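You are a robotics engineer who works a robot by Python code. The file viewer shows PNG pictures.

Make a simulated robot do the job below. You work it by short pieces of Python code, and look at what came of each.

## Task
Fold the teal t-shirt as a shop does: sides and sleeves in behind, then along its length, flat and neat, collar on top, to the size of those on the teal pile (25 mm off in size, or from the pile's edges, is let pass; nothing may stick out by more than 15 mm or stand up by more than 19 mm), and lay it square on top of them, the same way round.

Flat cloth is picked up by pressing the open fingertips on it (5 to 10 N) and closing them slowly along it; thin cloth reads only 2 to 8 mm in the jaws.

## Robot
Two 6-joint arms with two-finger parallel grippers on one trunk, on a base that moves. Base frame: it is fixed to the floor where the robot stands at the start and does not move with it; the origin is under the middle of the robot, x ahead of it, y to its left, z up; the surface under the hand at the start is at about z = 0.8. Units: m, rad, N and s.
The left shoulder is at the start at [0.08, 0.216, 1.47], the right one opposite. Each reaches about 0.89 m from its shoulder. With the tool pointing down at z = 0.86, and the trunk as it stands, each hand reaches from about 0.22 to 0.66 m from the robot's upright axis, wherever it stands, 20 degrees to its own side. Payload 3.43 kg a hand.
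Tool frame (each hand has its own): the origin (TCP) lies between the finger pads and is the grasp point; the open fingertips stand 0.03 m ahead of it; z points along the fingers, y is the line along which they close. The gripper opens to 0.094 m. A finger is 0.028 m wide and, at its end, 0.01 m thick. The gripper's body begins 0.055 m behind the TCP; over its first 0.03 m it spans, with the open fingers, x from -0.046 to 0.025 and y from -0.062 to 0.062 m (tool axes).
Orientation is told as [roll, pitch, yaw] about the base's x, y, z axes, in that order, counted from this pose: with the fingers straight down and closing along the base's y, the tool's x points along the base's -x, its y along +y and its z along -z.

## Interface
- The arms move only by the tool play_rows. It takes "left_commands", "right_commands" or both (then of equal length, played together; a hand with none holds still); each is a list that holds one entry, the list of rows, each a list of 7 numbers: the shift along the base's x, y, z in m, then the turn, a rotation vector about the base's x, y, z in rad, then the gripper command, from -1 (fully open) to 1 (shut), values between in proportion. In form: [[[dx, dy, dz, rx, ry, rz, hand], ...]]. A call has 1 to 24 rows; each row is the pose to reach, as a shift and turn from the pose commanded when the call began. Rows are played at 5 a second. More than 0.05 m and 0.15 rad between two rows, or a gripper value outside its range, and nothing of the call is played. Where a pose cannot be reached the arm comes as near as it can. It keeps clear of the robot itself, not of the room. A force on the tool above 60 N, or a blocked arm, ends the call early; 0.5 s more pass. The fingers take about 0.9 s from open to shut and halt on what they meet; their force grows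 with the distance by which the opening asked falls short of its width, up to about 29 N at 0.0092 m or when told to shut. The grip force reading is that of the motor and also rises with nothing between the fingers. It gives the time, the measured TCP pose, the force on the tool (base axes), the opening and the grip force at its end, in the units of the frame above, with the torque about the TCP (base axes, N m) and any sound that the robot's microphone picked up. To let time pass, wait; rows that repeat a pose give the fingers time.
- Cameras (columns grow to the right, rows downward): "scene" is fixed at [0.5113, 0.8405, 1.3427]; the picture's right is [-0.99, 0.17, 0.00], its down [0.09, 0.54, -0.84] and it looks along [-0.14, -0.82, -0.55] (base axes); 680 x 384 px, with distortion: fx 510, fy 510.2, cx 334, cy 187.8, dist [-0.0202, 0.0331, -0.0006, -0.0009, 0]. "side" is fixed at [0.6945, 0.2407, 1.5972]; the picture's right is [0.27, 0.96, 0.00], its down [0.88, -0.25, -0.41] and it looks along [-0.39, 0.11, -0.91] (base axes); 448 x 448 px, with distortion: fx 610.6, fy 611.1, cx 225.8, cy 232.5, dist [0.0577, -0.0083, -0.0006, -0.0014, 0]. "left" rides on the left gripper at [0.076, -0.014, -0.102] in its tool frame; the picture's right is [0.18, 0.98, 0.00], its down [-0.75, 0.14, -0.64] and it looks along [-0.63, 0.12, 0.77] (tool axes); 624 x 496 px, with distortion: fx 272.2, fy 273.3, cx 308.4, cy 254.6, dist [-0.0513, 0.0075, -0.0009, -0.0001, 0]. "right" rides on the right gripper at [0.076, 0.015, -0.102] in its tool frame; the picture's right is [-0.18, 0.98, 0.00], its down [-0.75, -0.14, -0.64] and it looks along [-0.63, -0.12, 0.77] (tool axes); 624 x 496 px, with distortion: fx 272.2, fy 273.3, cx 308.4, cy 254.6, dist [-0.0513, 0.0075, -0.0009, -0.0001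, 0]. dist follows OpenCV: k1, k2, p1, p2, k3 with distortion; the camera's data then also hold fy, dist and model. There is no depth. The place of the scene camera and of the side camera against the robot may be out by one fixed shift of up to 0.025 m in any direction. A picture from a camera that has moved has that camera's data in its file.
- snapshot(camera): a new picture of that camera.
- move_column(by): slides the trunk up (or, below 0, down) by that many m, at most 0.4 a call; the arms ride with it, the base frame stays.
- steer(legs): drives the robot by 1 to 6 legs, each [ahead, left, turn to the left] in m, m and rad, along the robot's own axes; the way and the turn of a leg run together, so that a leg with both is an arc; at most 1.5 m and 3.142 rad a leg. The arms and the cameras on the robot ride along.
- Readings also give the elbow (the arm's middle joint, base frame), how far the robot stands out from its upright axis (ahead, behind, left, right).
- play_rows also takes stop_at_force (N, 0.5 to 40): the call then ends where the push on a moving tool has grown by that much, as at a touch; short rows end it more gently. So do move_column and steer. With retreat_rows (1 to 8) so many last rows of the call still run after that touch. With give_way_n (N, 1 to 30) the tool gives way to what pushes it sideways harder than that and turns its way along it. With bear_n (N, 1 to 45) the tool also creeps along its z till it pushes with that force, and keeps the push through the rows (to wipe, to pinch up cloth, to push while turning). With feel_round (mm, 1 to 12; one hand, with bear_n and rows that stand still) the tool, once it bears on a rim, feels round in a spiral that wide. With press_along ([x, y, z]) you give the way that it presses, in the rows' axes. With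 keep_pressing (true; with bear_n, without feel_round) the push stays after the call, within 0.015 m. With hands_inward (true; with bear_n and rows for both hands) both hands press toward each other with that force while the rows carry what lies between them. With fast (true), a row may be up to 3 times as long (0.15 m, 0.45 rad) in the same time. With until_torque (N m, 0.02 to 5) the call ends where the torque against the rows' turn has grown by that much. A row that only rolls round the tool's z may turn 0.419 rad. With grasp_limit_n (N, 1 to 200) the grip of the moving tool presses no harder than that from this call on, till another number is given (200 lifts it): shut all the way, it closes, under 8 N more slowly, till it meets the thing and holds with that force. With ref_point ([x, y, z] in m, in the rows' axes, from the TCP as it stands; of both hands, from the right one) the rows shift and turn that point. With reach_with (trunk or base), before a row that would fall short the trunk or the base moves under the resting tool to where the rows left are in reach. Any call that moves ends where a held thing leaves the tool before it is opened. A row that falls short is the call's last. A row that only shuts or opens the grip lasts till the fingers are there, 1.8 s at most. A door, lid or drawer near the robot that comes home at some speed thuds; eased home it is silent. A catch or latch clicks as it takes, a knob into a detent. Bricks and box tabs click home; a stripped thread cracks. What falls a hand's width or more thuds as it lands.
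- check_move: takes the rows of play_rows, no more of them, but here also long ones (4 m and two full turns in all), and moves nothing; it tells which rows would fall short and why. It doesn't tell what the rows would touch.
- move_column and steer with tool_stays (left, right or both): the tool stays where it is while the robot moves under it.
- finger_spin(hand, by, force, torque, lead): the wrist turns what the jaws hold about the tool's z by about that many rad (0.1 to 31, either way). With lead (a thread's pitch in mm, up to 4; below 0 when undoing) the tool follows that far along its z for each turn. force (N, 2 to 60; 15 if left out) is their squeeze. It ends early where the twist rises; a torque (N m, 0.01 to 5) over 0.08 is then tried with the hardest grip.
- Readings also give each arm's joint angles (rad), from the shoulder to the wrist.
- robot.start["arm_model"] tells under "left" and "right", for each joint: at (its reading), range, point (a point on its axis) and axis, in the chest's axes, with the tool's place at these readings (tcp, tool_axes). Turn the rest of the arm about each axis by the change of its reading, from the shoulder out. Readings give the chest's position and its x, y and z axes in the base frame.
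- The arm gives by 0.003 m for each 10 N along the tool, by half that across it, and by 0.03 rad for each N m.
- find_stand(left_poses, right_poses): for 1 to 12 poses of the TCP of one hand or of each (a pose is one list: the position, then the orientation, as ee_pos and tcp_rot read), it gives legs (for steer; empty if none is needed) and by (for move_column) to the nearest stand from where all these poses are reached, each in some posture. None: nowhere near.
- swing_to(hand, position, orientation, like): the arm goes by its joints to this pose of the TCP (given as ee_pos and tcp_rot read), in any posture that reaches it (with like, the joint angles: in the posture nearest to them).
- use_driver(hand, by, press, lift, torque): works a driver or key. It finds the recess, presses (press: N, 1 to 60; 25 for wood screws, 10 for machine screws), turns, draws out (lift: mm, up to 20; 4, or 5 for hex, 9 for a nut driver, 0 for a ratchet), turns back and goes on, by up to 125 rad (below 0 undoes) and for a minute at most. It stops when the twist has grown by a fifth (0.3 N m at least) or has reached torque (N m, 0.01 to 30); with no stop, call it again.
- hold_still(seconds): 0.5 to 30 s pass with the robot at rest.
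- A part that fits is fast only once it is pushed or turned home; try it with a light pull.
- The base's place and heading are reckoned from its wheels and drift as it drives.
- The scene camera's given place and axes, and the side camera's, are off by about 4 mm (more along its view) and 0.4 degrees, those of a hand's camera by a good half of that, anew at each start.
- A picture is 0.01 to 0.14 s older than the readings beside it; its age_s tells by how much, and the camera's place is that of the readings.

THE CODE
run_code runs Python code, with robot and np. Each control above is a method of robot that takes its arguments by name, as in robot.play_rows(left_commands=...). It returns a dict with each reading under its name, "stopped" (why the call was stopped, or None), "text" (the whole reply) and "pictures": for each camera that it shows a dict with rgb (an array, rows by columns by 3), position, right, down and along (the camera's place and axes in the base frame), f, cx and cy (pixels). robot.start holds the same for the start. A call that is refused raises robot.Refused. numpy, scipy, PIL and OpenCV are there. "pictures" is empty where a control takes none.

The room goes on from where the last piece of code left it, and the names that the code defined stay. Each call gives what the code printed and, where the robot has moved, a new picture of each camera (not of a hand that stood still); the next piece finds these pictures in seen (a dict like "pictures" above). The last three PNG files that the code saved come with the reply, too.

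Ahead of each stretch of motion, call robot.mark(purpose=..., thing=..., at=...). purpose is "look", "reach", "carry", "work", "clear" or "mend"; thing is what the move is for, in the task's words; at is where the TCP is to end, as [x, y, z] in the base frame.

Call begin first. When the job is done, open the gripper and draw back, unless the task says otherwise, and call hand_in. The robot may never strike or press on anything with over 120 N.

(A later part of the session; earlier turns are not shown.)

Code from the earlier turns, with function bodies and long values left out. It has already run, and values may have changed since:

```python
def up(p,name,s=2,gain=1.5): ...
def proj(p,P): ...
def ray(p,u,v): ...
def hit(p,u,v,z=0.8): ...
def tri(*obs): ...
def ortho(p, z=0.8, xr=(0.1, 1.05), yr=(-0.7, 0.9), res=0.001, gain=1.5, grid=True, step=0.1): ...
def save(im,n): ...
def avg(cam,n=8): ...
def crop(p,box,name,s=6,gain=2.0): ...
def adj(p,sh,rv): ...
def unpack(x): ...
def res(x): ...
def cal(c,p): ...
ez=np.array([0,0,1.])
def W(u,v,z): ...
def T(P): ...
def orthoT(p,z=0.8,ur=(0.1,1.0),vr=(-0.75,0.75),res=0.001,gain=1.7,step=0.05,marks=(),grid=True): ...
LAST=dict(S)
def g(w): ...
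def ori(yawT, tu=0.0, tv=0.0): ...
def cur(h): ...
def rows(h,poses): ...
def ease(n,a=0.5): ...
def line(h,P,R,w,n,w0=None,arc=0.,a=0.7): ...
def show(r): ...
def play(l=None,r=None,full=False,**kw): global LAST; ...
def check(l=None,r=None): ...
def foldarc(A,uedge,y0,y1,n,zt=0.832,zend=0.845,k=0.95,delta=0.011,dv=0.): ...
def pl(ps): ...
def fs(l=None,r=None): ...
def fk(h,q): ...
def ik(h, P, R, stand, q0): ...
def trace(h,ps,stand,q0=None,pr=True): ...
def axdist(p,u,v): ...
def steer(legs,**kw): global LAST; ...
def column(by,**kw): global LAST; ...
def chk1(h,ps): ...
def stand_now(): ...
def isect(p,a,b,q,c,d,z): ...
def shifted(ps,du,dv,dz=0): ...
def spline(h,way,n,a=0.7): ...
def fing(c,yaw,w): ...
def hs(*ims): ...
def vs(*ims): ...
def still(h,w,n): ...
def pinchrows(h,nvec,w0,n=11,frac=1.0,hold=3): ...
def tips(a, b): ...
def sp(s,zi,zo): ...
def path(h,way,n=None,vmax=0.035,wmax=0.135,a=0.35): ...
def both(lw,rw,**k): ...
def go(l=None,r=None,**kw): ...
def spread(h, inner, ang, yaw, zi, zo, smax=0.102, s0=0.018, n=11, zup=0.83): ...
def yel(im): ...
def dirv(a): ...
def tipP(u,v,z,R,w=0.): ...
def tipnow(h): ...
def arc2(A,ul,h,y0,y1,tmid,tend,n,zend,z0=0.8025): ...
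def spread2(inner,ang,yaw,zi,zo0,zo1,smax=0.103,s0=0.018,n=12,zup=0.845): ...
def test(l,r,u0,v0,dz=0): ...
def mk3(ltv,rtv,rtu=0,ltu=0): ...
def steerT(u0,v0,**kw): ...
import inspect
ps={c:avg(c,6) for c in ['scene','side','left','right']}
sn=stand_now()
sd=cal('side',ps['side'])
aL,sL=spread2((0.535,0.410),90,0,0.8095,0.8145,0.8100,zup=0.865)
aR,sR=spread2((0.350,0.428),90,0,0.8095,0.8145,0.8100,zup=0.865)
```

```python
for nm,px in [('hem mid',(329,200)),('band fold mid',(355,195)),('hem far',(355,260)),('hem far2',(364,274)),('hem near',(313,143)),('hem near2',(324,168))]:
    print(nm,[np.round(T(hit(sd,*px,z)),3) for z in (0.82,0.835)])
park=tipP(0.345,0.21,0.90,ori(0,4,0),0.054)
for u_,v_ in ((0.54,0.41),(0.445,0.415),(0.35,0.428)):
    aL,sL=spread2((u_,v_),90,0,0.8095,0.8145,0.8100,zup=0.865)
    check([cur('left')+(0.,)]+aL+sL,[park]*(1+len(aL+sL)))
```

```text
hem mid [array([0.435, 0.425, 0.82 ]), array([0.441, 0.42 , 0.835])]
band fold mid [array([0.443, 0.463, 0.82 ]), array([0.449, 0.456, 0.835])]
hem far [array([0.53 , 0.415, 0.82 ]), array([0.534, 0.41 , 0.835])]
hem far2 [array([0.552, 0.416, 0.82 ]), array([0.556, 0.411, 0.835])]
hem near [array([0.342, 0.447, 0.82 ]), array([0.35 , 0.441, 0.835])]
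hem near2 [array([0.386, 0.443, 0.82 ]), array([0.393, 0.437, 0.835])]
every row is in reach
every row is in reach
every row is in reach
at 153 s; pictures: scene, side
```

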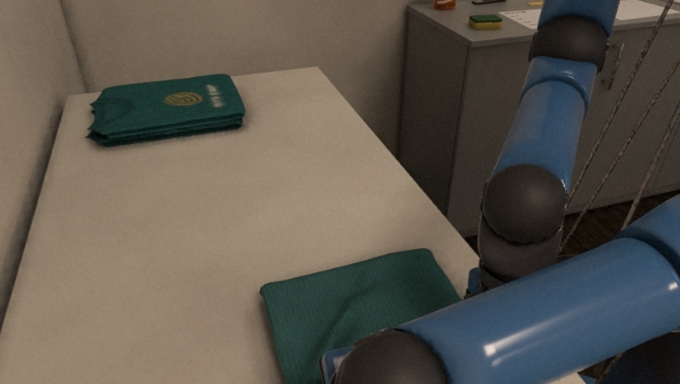

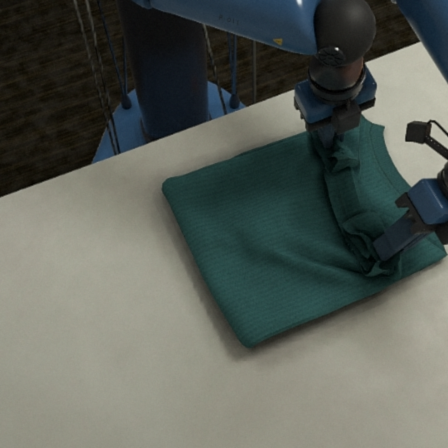

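```python
aL,sL=spread2((0.54,0.405),90,0,0.8095,0.8145,0.8100,zup=0.875)
robot.mark(purpose='clear',thing='teal t-shirt: let go of the hem',at=[float(x) for x in aL[0][0]])
pl,Rl=cur('left');pr,Rr=cur('right')
L=[(pl+W(0,0.003*i,0),Rl,0.008+0.006*i) for i in (1,2,3,4)]+[(pl+W(0,0.012,0),Rl,0.032)]
R_=[(pr+W(0,0.003*i,-0.001*i),Rr,0.008+0.006*i) for i in (1,2,3,4)]+[(pr+W(0,0.012,-0.004),Rr,0.032)]
go(L,R_)
pl,Rl=cur('left');pr,Rr=cur('right')
lw=[(pl+W(0,0.028,0.022),Rl,0.032),(pl+W(0.002,0.022,0.05),ori(-2,0,-18),0.028),aL[0]]
rw=[(pr+W(0,0.012,0.022),ori(-3,0,10),0.032),(pr+W(0,-0.01,0.055),ori(-2,2,10),0.036),park]
L,R_=both(lw,rw,vmax=0.035)
print(len(L));go(L,R_)
ps={c:avg(c,6) for c in ['scene','side','left','right']}
crop(ps['side'],(270,100,448,320),'a.png',5,2.2)
up(ps['left'],'b.png',2,2.2)
```

```text
stopped None t 154.6
left uvz [0.5346 0.475  0.8578] rot [-30.1  -1.6   5.6] F [0.4, 0.2, 0.7] w 0.0317 gf 0.1 elb [0.225 0.56  1.114] q [0.206, 0.225, 0.0, 1.213, 0.529, -1.484, -0.171]
right uvz [0.3465 0.4762 0.8555] rot [6.9 0.2 5.3] F [-0.5, -1.0, -0.1] w 0.0324 gf 0.1 elb [0.132 0.222 1.119] q [-0.97, 0.26, 0.0, 1.239, 0.08, -1.41, 0.864]
chest [-0.0526, 0.3478, 1.4591] base [-0.0529, 0.3466, -0.004]
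12
stopped None t 157.4
left uvz [0.5405 0.4059 0.9066] rot [15.6 -0.1  8.1] F [1.0, 0.8, 1.4] w 0.0086 gf 0.0 elb [0.252 0.486 1.131] q [-0.29, 0.347, 0.0, 1.255, -0.25, -1.716, 0.415]
right uvz [0.3427 0.2089 0.9303] rot [ 0.3 -3.9  8. ] F [0.1, -0.3, 0.1] w 0.053 gf 0.0 elb [0.023 0.121 1.096] q [-0.428, -0.162, 0.0, 1.972, -0.014, -1.744, 0.279]
chest [-0.0524, 0.3472, 1.4591] base [-0.0529, 0.3465, -0.004]
at 157 s; pictures: scene, right, left, side, a.png, b.png
```

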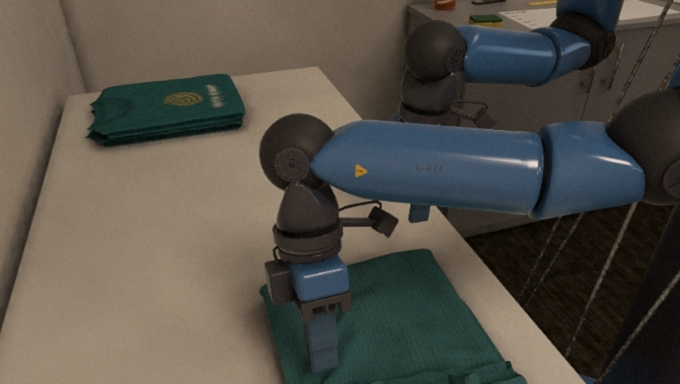

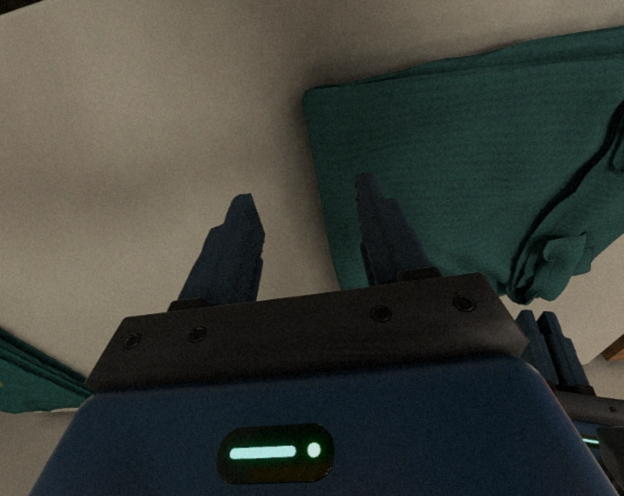

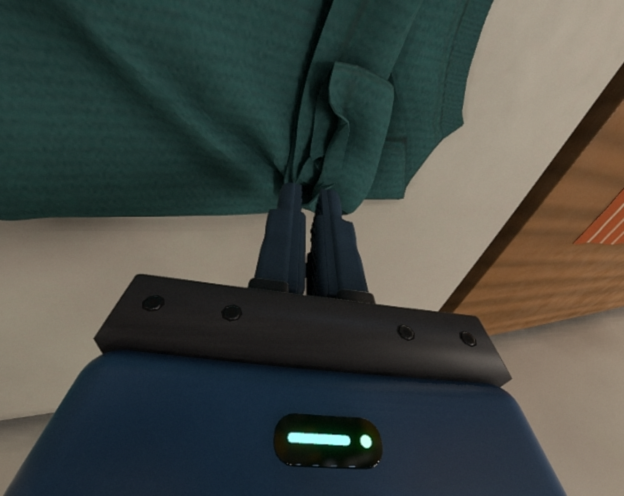

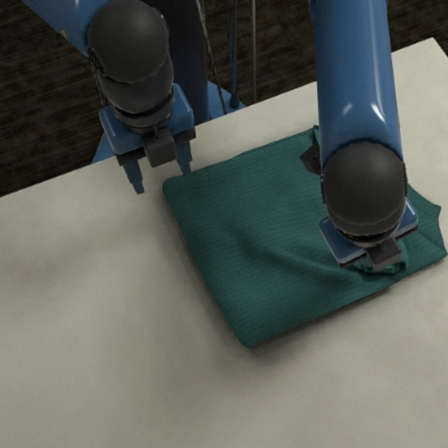

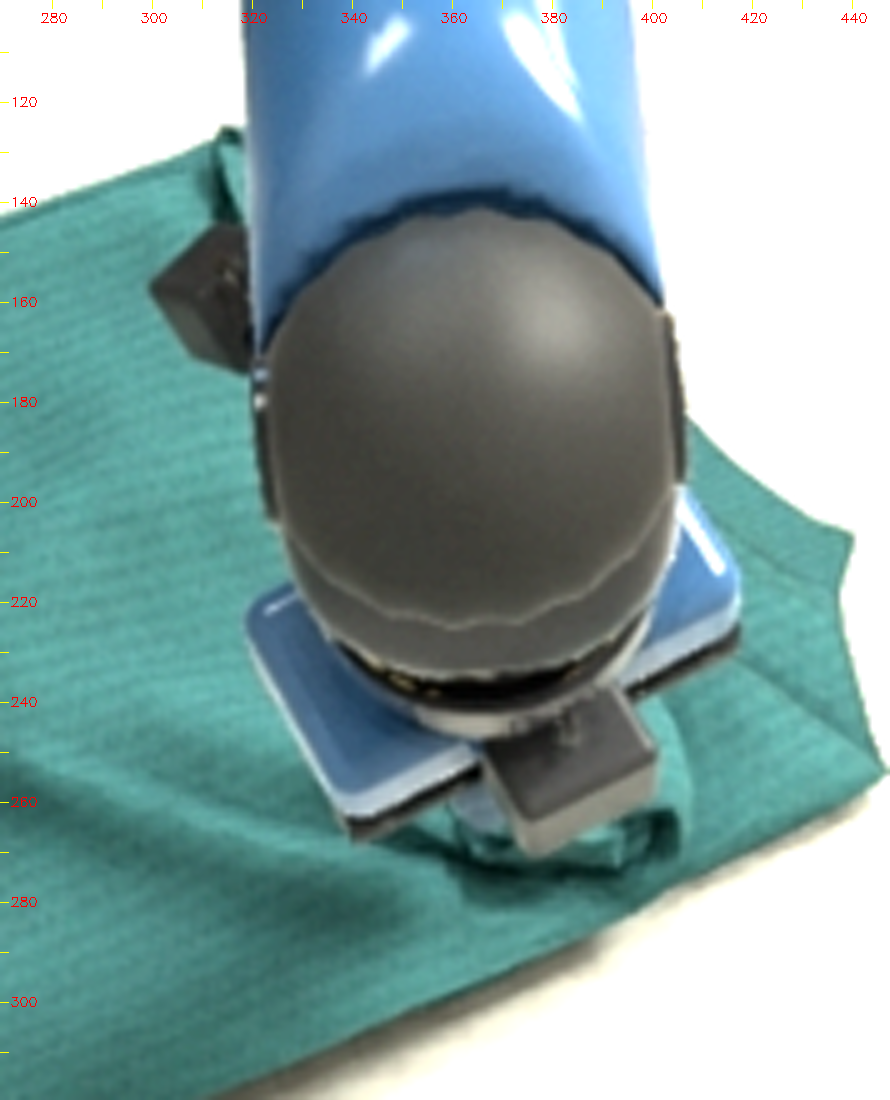

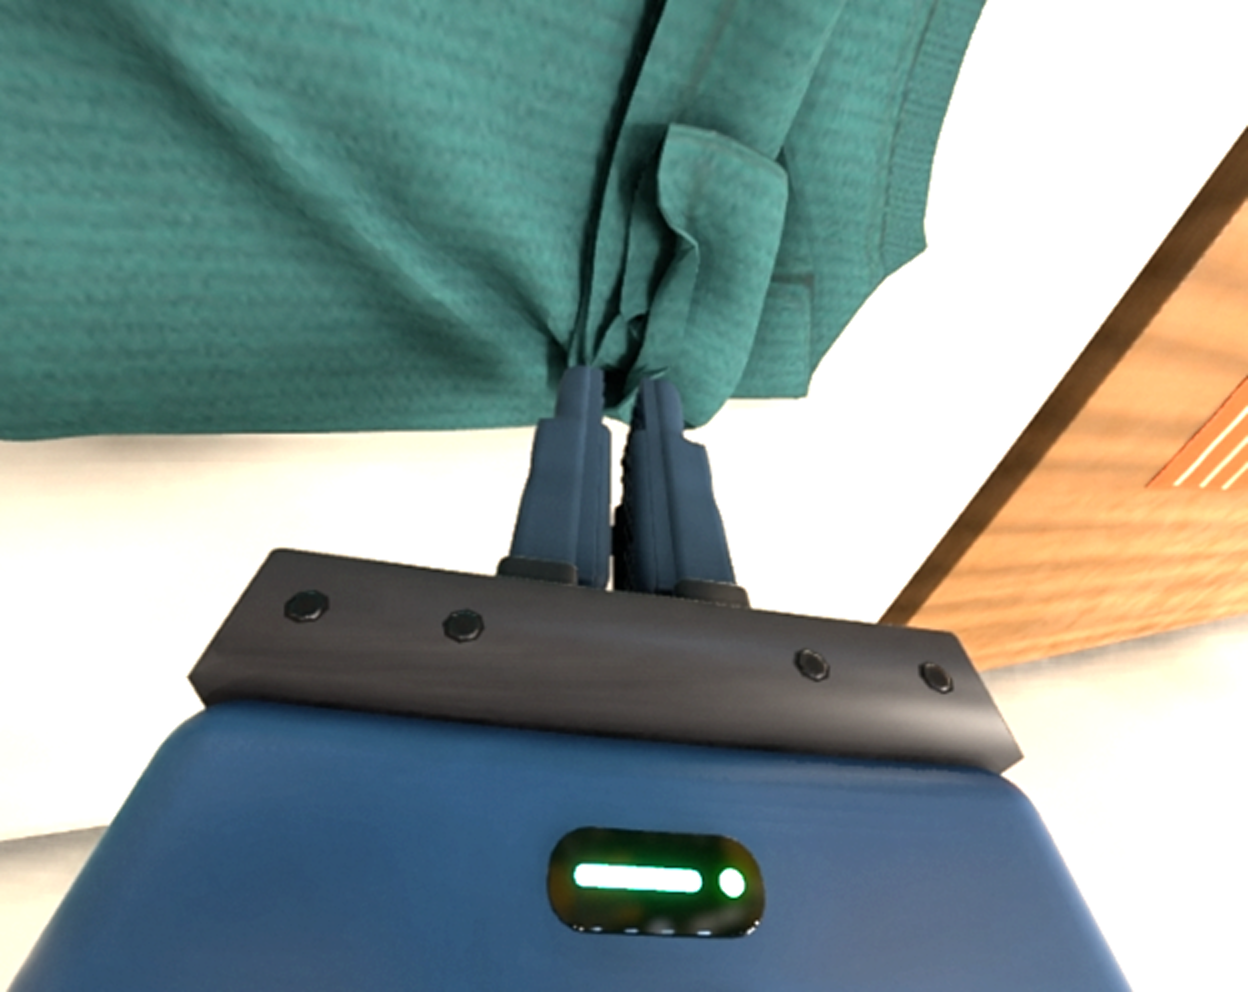

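```python
ur,vr=(0.28,0.62),(0.33,0.60)
save(hs(orthoT(ps['left'],0.825,ur,vr,0.0005,2.2,0.02),orthoT(ps['right'],0.825,ur,vr,0.0005,3.0,0.02)),'a.png')
crop(ps['right'],(470,80,624,330),'b.png',5,3.0)
crop(ps['left'],(250,20,430,230),'c.png',5,2.2)
```

```text
at 157 s; pictures: a.png, b.png, c.png
```

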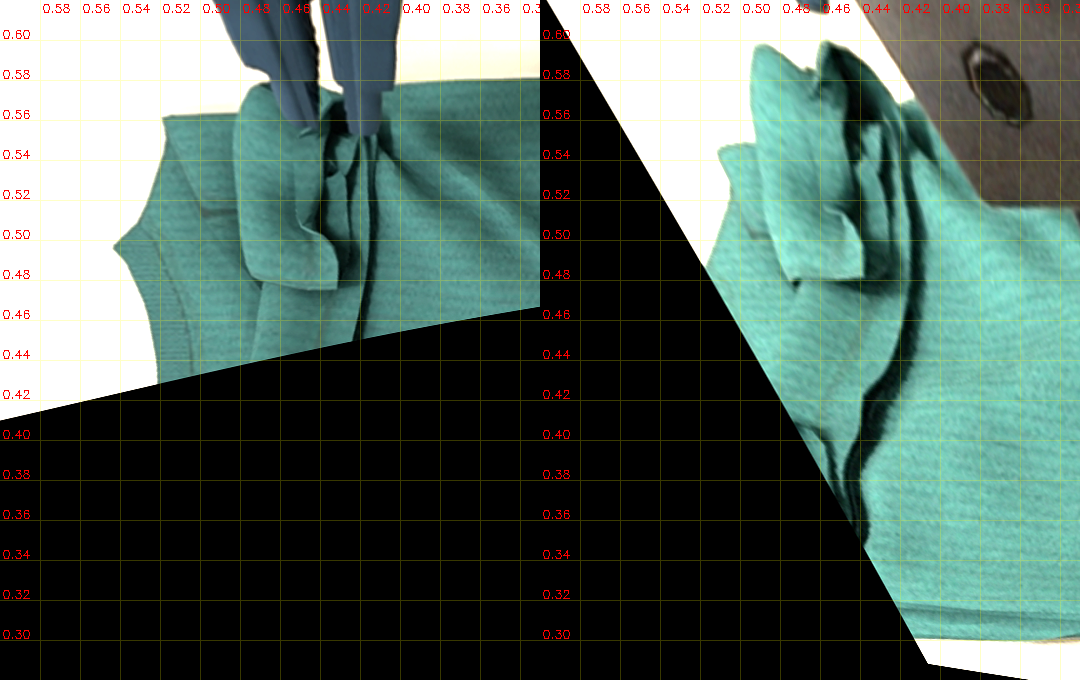

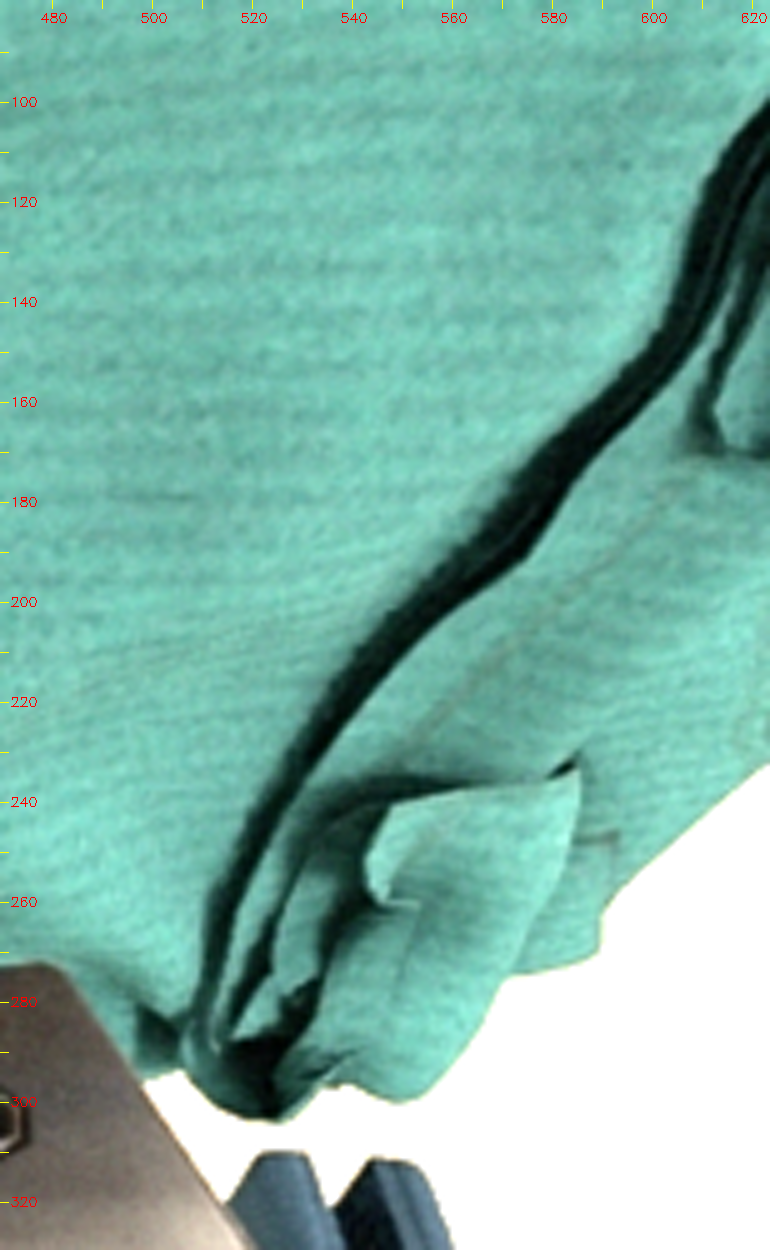

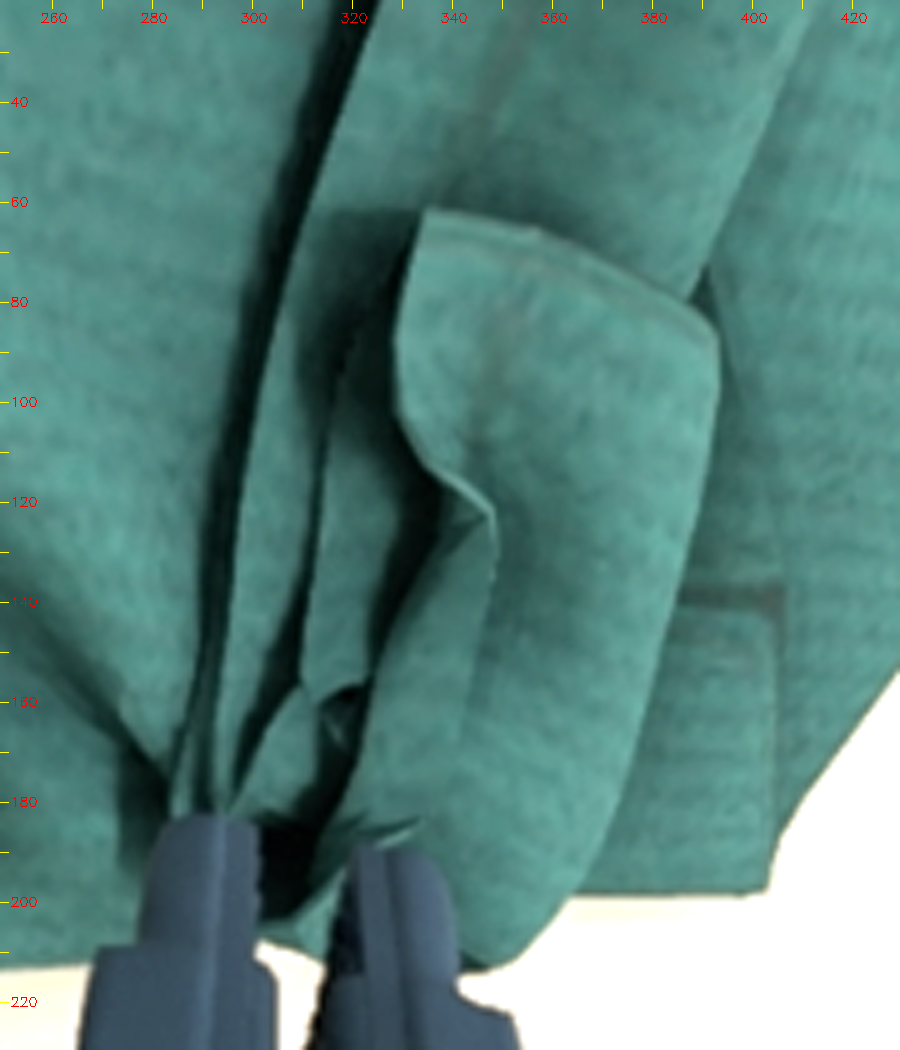

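```python
aL,sL=spread2((0.52,0.407),90,0,0.8100,0.8135,0.8105,s0=0.02,zup=0.85)
robot.mark(purpose='work',thing='teal t-shirt: smooth the doubled hem flat',at=[float(x) for x in sL[-1][0]])
L=path('left',aL,vmax=0.02);go(L+[L[-1]]*2)
print(LAST['left_mean force'])
p=avg('left',4);up(p,'a.png',2,2.2)
```

```text
stopped None t 158.8
left uvz [0.5196 0.4117 0.8432] rot [10.2  0.2  8.1] F [-0.5, -0.1, 5.3] w 0.0086 gf 0.1 elb [0.236 0.498 1.123] q [-0.258, 0.29, 0.0, 1.15, -0.161, -1.517, 0.421]
right uvz [0.3422 0.2096 0.9305] rot [ 0.2 -4.   8. ] F [-0.4, 1.4, -0.9] w 0.053 gf 0.2 elb [0.023 0.121 1.096] q [-0.431, -0.161, 0.0, 1.97, -0.016, -1.744, 0.283]
chest [-0.0535, 0.3475, 1.4592] base [-0.0529, 0.3466, -0.004]
[-0.21, -0.07, 4.99]
at 159 s; pictures: scene, left, side, a.png
```

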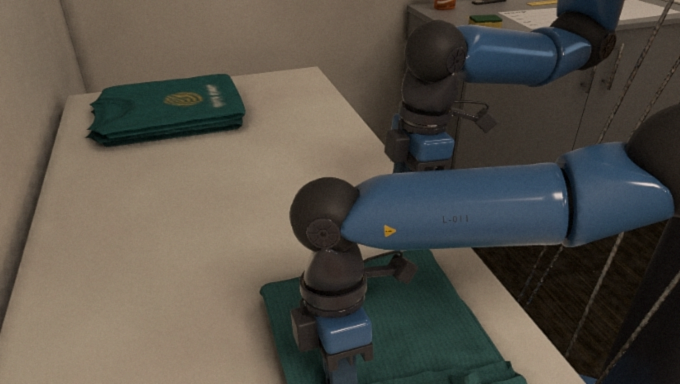

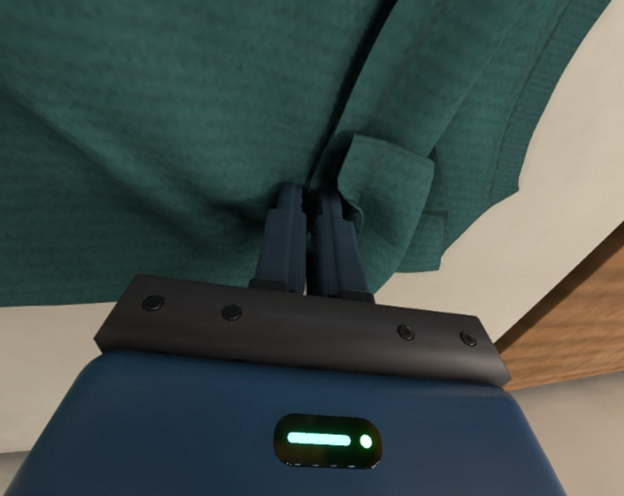

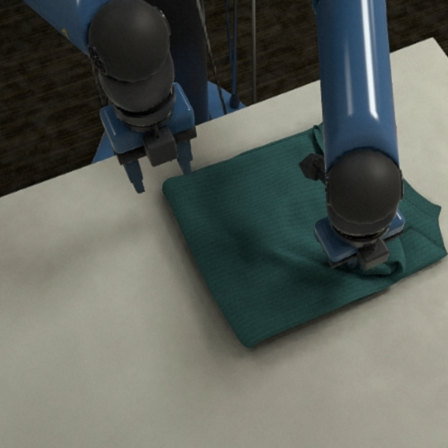

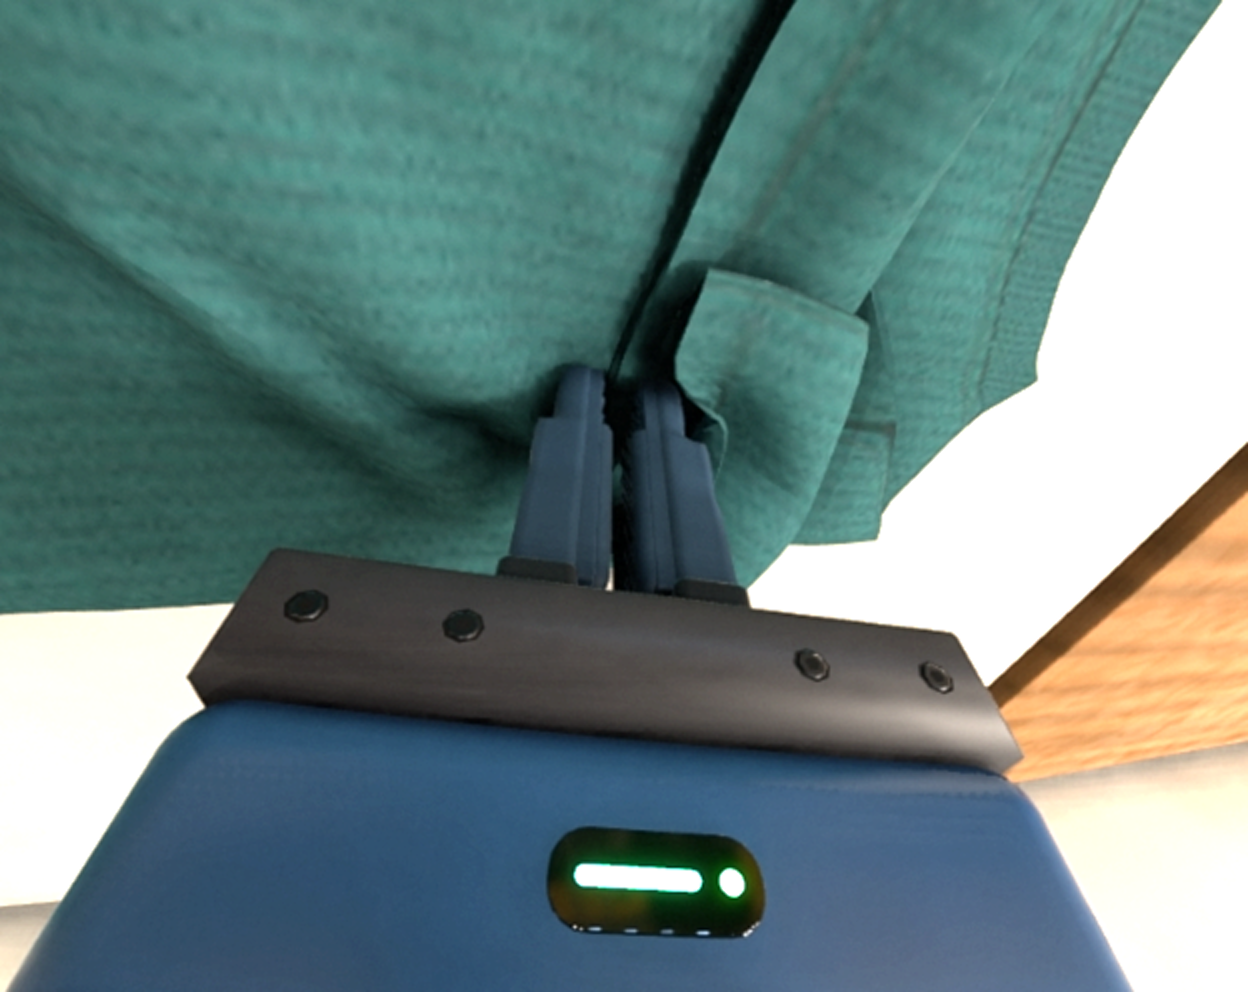

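```python
off=cur('left')[0]-aL[-1][0];print(off)
go([(p+off,r,w) for p,r,w in sL])
p=avg('left',4);up(p,'a.png',2,2.2)
```

```text
[-0.00039717 -0.0001464   0.00189909]
stopped None t 161.7
left uvz [0.5197 0.4582 0.8411] rot [-0.2  0.1  8.3] F [-0.2, -2.1, 5.0] w 0.0926 gf 0.5 elb [0.215 0.529 1.112] q [-0.075, 0.204, 0.0, 1.276, 0.005, -1.48, 0.225]
right uvz [0.3423 0.2094 0.9304] rot [ 0.2 -4.   8. ] F [-0.6, 0.5, -2.3] w 0.053 gf 0.1 elb [0.023 0.121 1.096] q [-0.431, -0.161, 0.0, 1.972, -0.016, -1.744, 0.283]
chest [-0.053, 0.3473, 1.4591] base [-0.0529, 0.3465, -0.004]
at 162 s; pictures: scene, left, side, a.png
```

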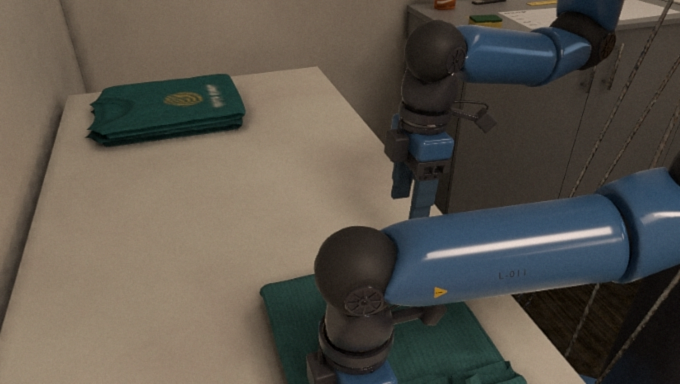

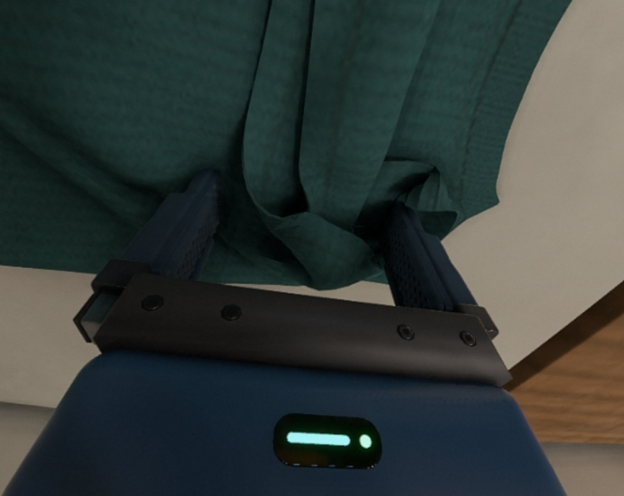

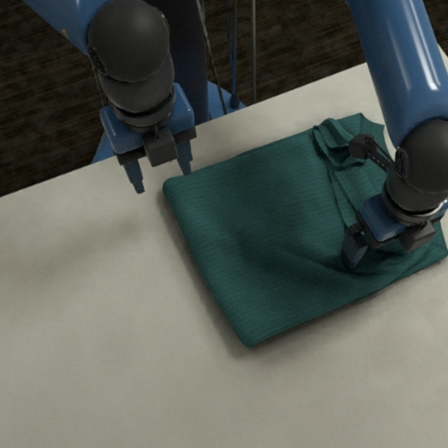

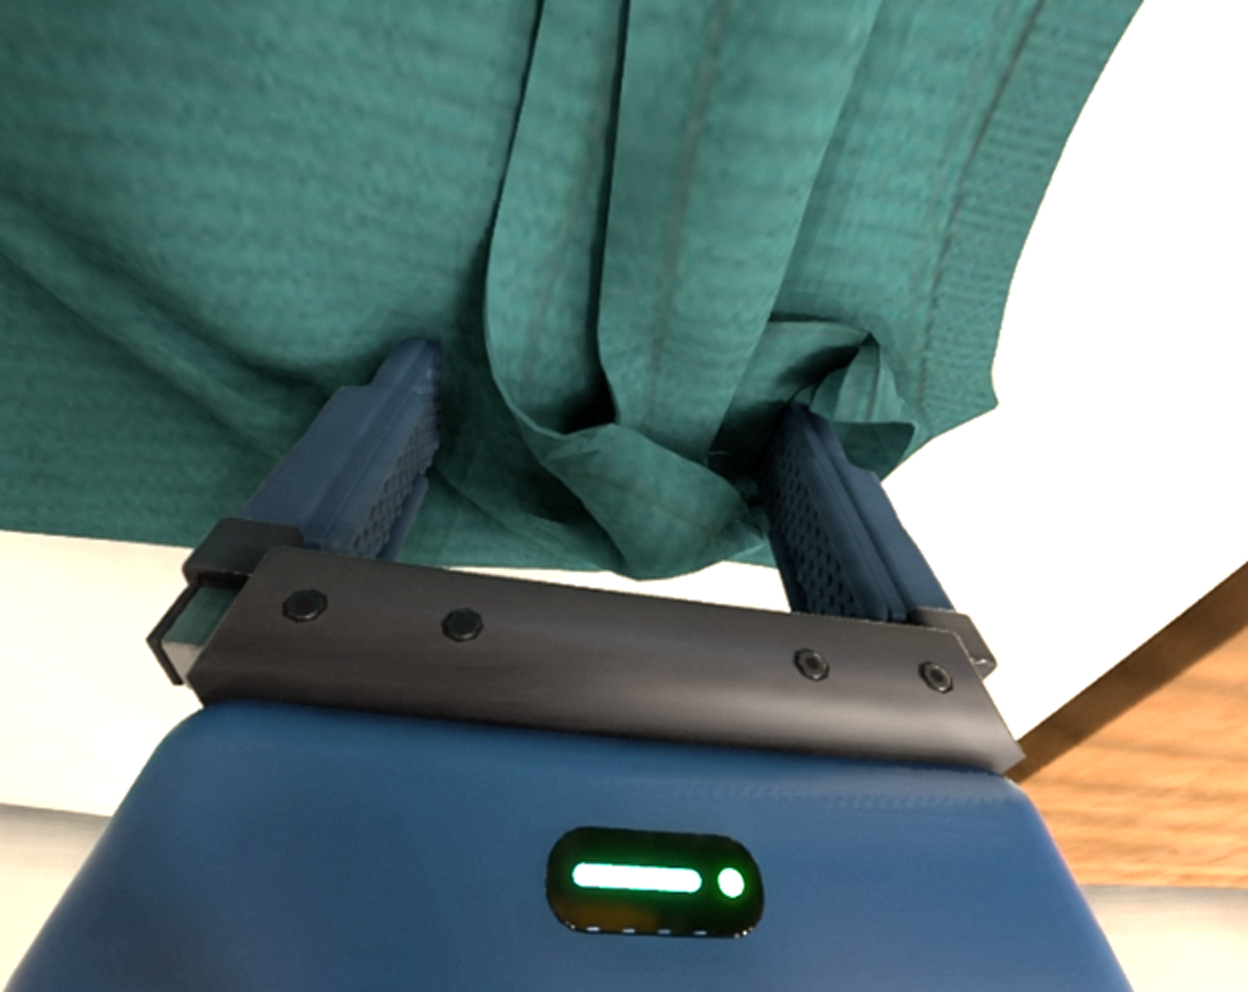

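```python
hold=tipP(0.445,0.268,0.8135,ori(90),0.090)
rw=[tipP(0.43,0.255,0.86,ori(75),0.090),tipP(0.445,0.268,0.835,ori(90),0.090),hold]
pl,Rl=cur('left')
lw=[(pl+ez*0.045,Rl,0.085),tipP(0.525,0.425,0.868,ori(0),0.03),tipP(0.528,0.405,0.85,ori(0),0.0)]
L,R_=both(lw,rw,vmax=0.03)
print(len(L));check(L,R_)
for u_ in (0.53,0.445,0.355):
    check([tipP(u_,v_,0.811,ori(0)) for v_ in (0.40,0.45,0.5,0.55)],[hold]*4)
```

```text
15
every row is in reach
every row is in reach
every row is in reach
every row is in reach
at 162 s; pictures: scene, side
```

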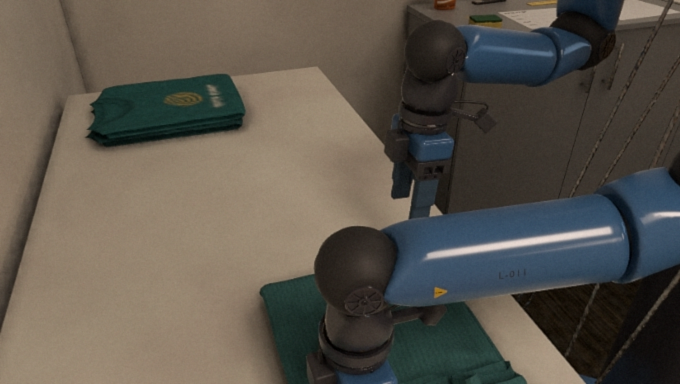

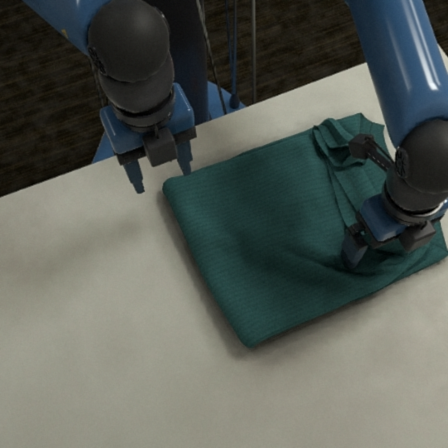

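```python
robot.mark(purpose='reach',thing='teal t-shirt: hold it down for smoothing the hem',at=[float(x) for x in hold[0]])
if go(L,R_):
    play(r=still('right',0.090,4),bear_n=10,keep_pressing=True)
ps={c:avg(c,6) for c in ['side','left']}
up(ps['left'],'a.png',2,2.2)
save(orthoT(ps['left'],0.822,(0.40,0.62),(0.33,0.60),0.0004,2.2,0.02),'b.png')
```

```text
stopped None t 165.4
left uvz [0.528  0.4054 0.8797] rot [ 0.4 -0.1  8.4] F [0.2, 0.2, 1.8] w 0.0 gf 22.6 elb [0.228 0.511 1.118] q [-0.194, 0.255, 0.0, 1.328, -0.007, -1.583, 0.346]
right uvz [0.4462 0.2685 0.8439] rot [ 0.   0.2 98.3] F [1.8, 3.6, 0.9] w 0.09 gf 0.4 elb [0.151 0.164 1.113] q [-0.489, 0.215, 0.0, 1.271, -0.003, -1.487, -1.232]
chest [-0.0529, 0.3478, 1.4591] base [-0.0529, 0.3466, -0.004]
stopped None t 166.7
left uvz [0.5276 0.4053 0.8798] rot [ 0.4 -0.2  8.4] F [0.9, -0.5, 2.1] w 0.0 gf 22.5 elb [0.228 0.511 1.118] q [-0.194, 0.255, 0.0, 1.328, -0.007, -1.583, 0.346]
right uvz [0.4462 0.2684 0.8388] rot [ 0.   0.2 98.2] F [6.1, 2.1, 8.5] w 0.0902 gf 0.9 elb [0.152 0.165 1.114] q [-0.489, 0.218, 0.0, 1.248, -0.003, -1.468, -1.23]
chest [-0.0534, 0.3475, 1.4592] base [-0.0529, 0.3465, -0.004]
at 167 s; pictures: scene, right, left, side, a.png, b.png
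```

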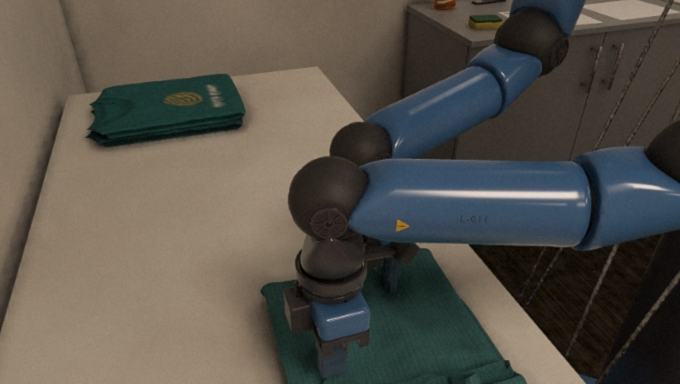

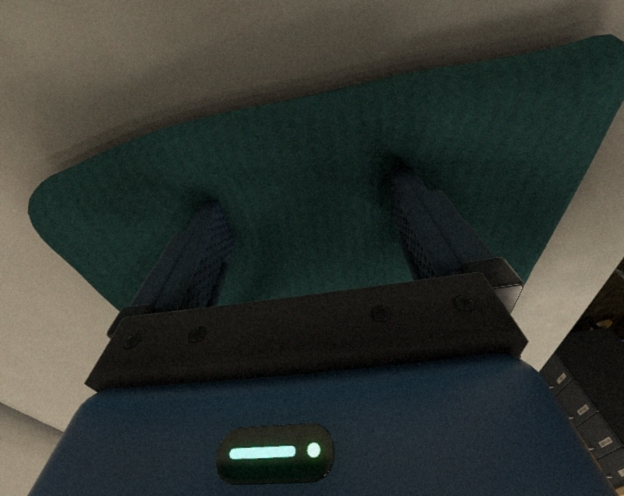

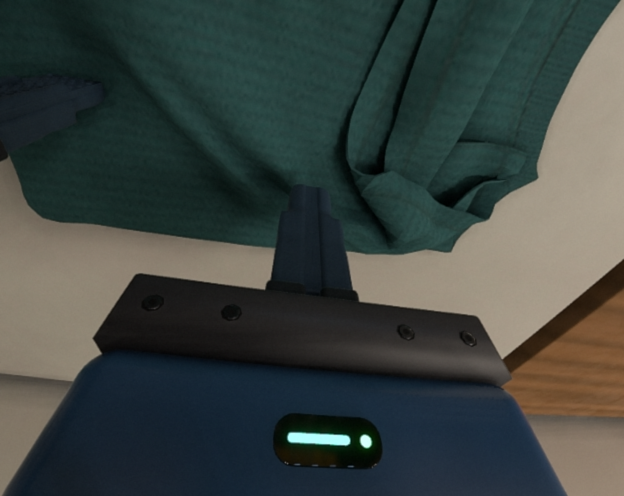

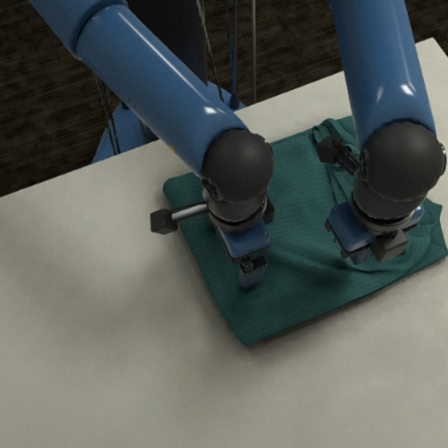

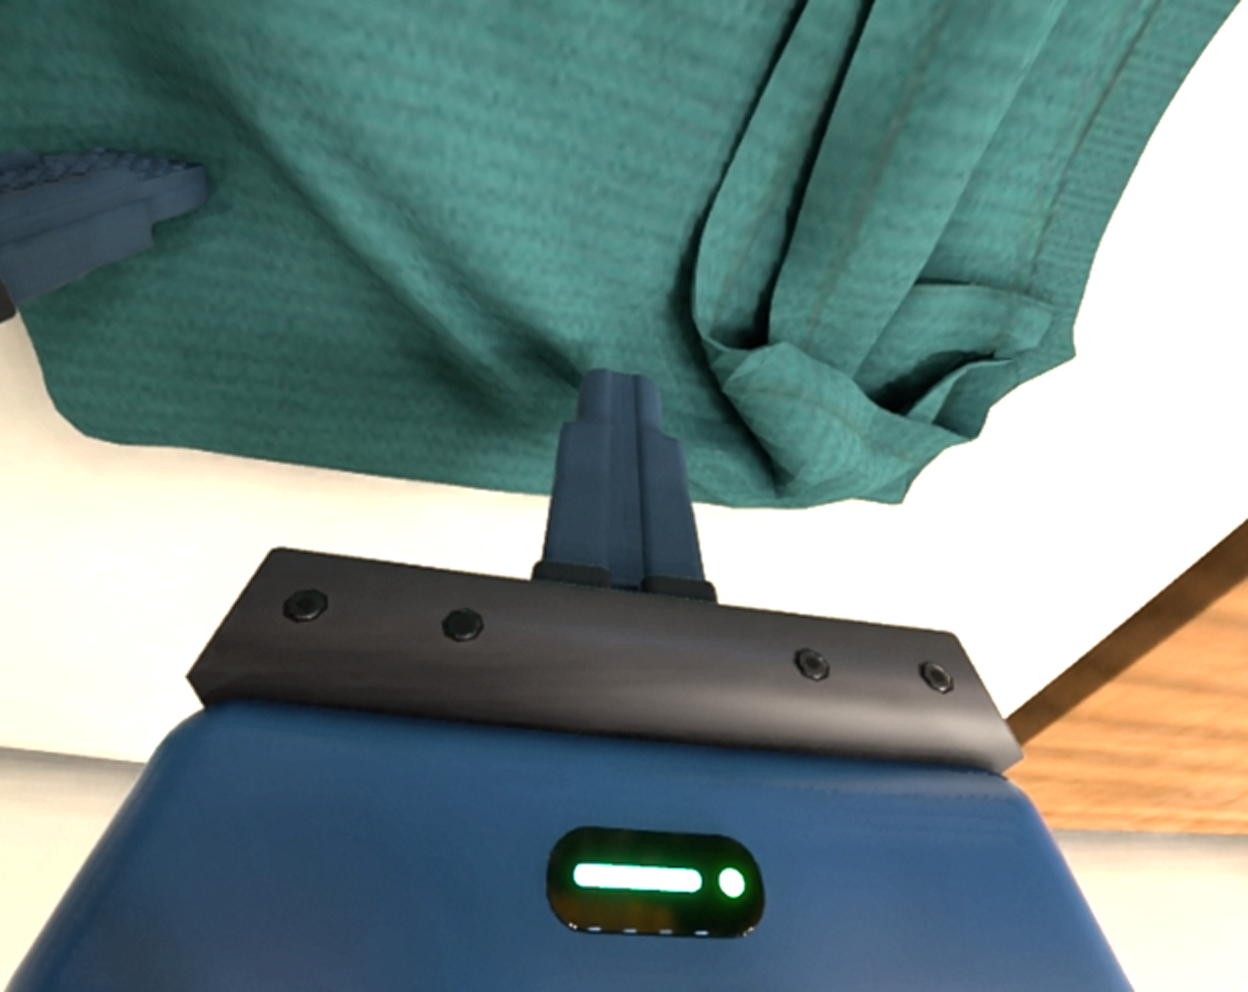

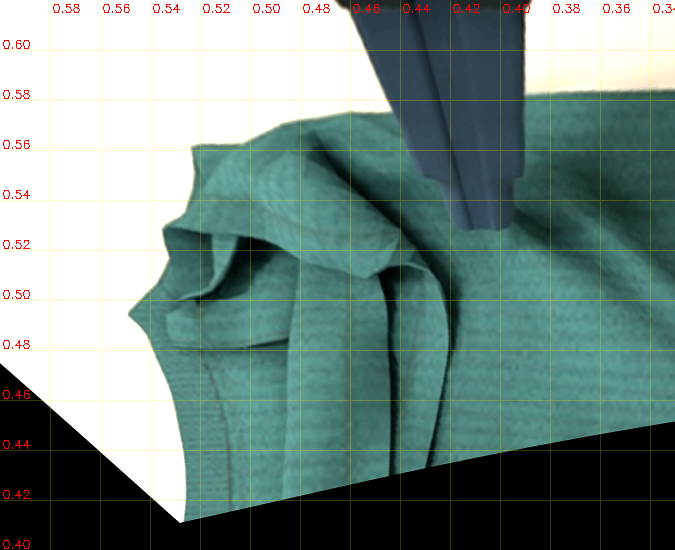

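```python
def stroke(pts,yaw=0,z=0.8115,bear=5,vmax=0.012):
    R=ori(yaw)
    a=path('left',[tipP(pts[0][0],pts[0][1],z+0.012,R),tipP(pts[0][0],pts[0][1],z,R)],vmax=0.02)
    if not go(a): return
    p0=cur('left')[0];zz=tipnow('left')[2]
    s=path('left',[tipP(u,v,zz,R) for u,v in pts[1:]],vmax=vmax,a=0.25)
    return play([(p,r,0.) for p,r,w in s],bear_n=bear)
robot.mark(purpose='work',thing='teal t-shirt: smooth the doubled hem flat',at=[float(x) for x in W(0.553,0.535,0.841)])
stroke([(0.508,0.404),(0.521,0.45),(0.553,0.535)])
ps={c:avg(c,4) for c in ['side','left']}
up(ps['left'],'a.png',2,2.2)
```

```text
stopped None t 167.8
left uvz [0.5075 0.4043 0.8419] rot [0.  0.  7.9] F [-0.7, 0.9, 4.2] w 0.0 gf 22.8 elb [0.215 0.514 1.113] q [-0.208, 0.216, 0.0, 1.26, 0.002, -1.477, 0.351]
right uvz [0.4463 0.2682 0.8387] rot [ 0.   0.1 98.2] F [4.9, 3.7, 8.6] w 0.0902 gf 0.5 elb [0.153 0.165 1.114] q [-0.487, 0.22, 0.0, 1.246, -0.002, -1.468, -1.232]
chest [-0.0537, 0.3476, 1.4592] base [-0.0529, 0.3466, -0.004]
stopped None t 171.0
left uvz [0.553  0.5347 0.8397] rot [-0.4  0.1  8.3] F [-1.1, -4.6, 4.1] w 0.0 gf 23.0 elb [0.244 0.548 1.121] q [0.11, 0.281, 0.0, 1.162, 0.007, -1.445, 0.04]
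right uvz [0.4465 0.2689 0.8385] rot [-0.1  0.  98.4] F [4.3, 3.7, 9.1] w 0.09 gf 0.5 elb [0.153 0.165 1.114] q [-0.489, 0.22, 0.0, 1.244, 0.0, -1.464, -1.234]
chest [-0.054, 0.3473, 1.4591] base [-0.0529, 0.3466, -0.004]
at 171 s; pictures: scene, left, side, a.png
```

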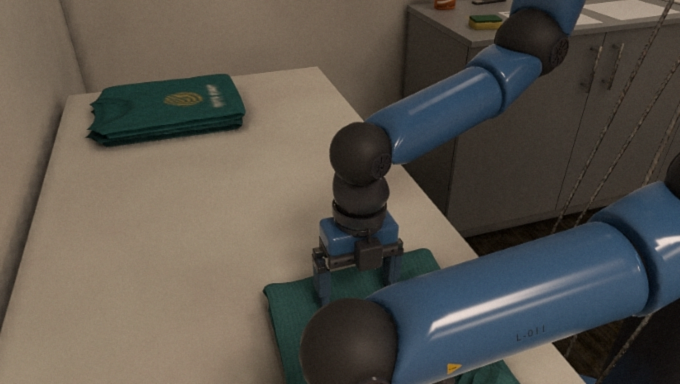

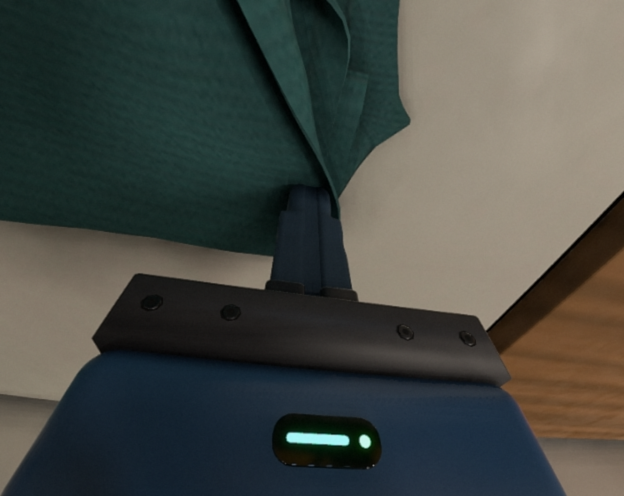

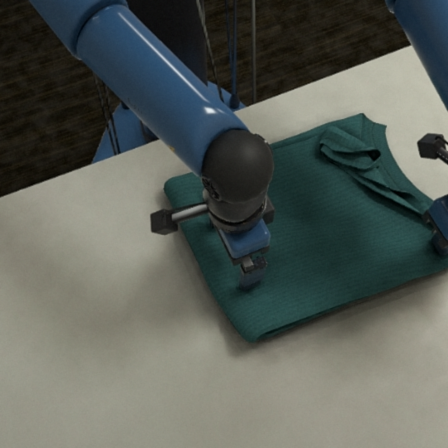

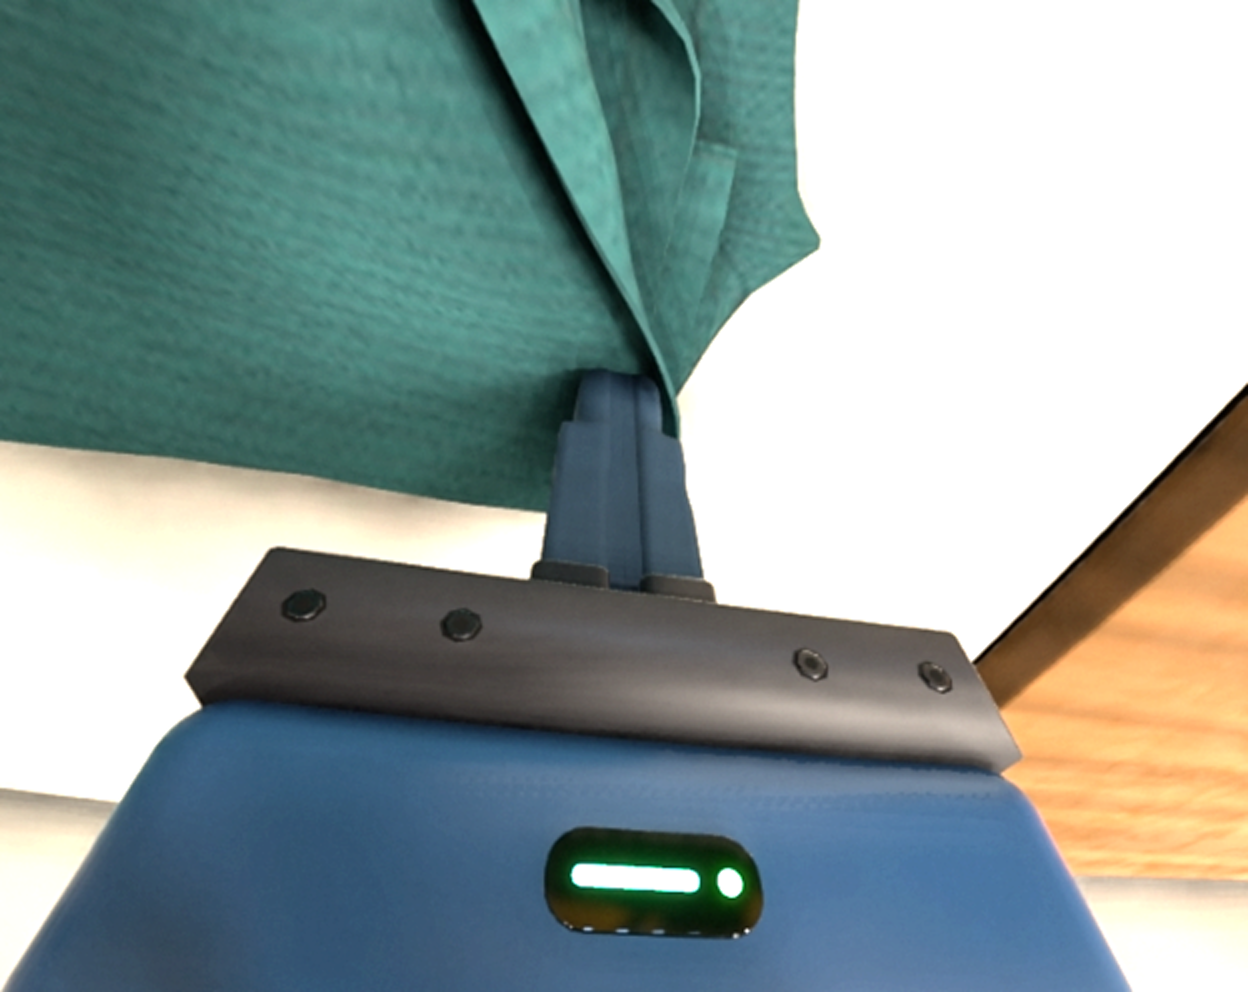

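```python
R0=ori(0)
lw=[tipP(0.556,0.552,0.8125,R0),tipP(0.553,0.565,0.835,R0),tipP(0.50,0.53,0.872,R0),tipP(0.385,0.425,0.862,R0)]
L=path('left',lw,vmax=0.03);L=[(p,r,0.) for p,r,w in L]
go(L)
ps={c:avg(c,6) for c in ['side','left']}
up(ps['left'],'a.png',2,2.2)
save(hs(orthoT(ps['left'],0.822,(0.28,0.62),(0.35,0.62),0.0005,2.2,0.02),orthoT(cal('side',ps['side']),0.815,(0.28,0.62),(0.35,0.62),0.0005,2.2,0.02)),'b.png')
```

```text
stopped None t 175.0
left uvz [0.3853 0.425  0.8911] rot [ 0.2 -0.1  8.3] F [0.8, 1.1, 0.6] w 0.0 gf 22.8 elb [0.095 0.559 1.095] q [-0.286, -0.14, 0.0, 1.829, -0.003, -1.689, 0.436]
right uvz [0.4465 0.2687 0.8383] rot [ 0.   0.1 98.3] F [1.6, 3.0, 11.0] w 0.09 gf 0.3 elb [0.153 0.165 1.114] q [-0.489, 0.22, 0.0, 1.244, -0.002, -1.466, -1.232]
chest [-0.0538, 0.3477, 1.4592] base [-0.0529, 0.3466, -0.004]
at 175 s; pictures: scene, left, side, a.png, b.png
```

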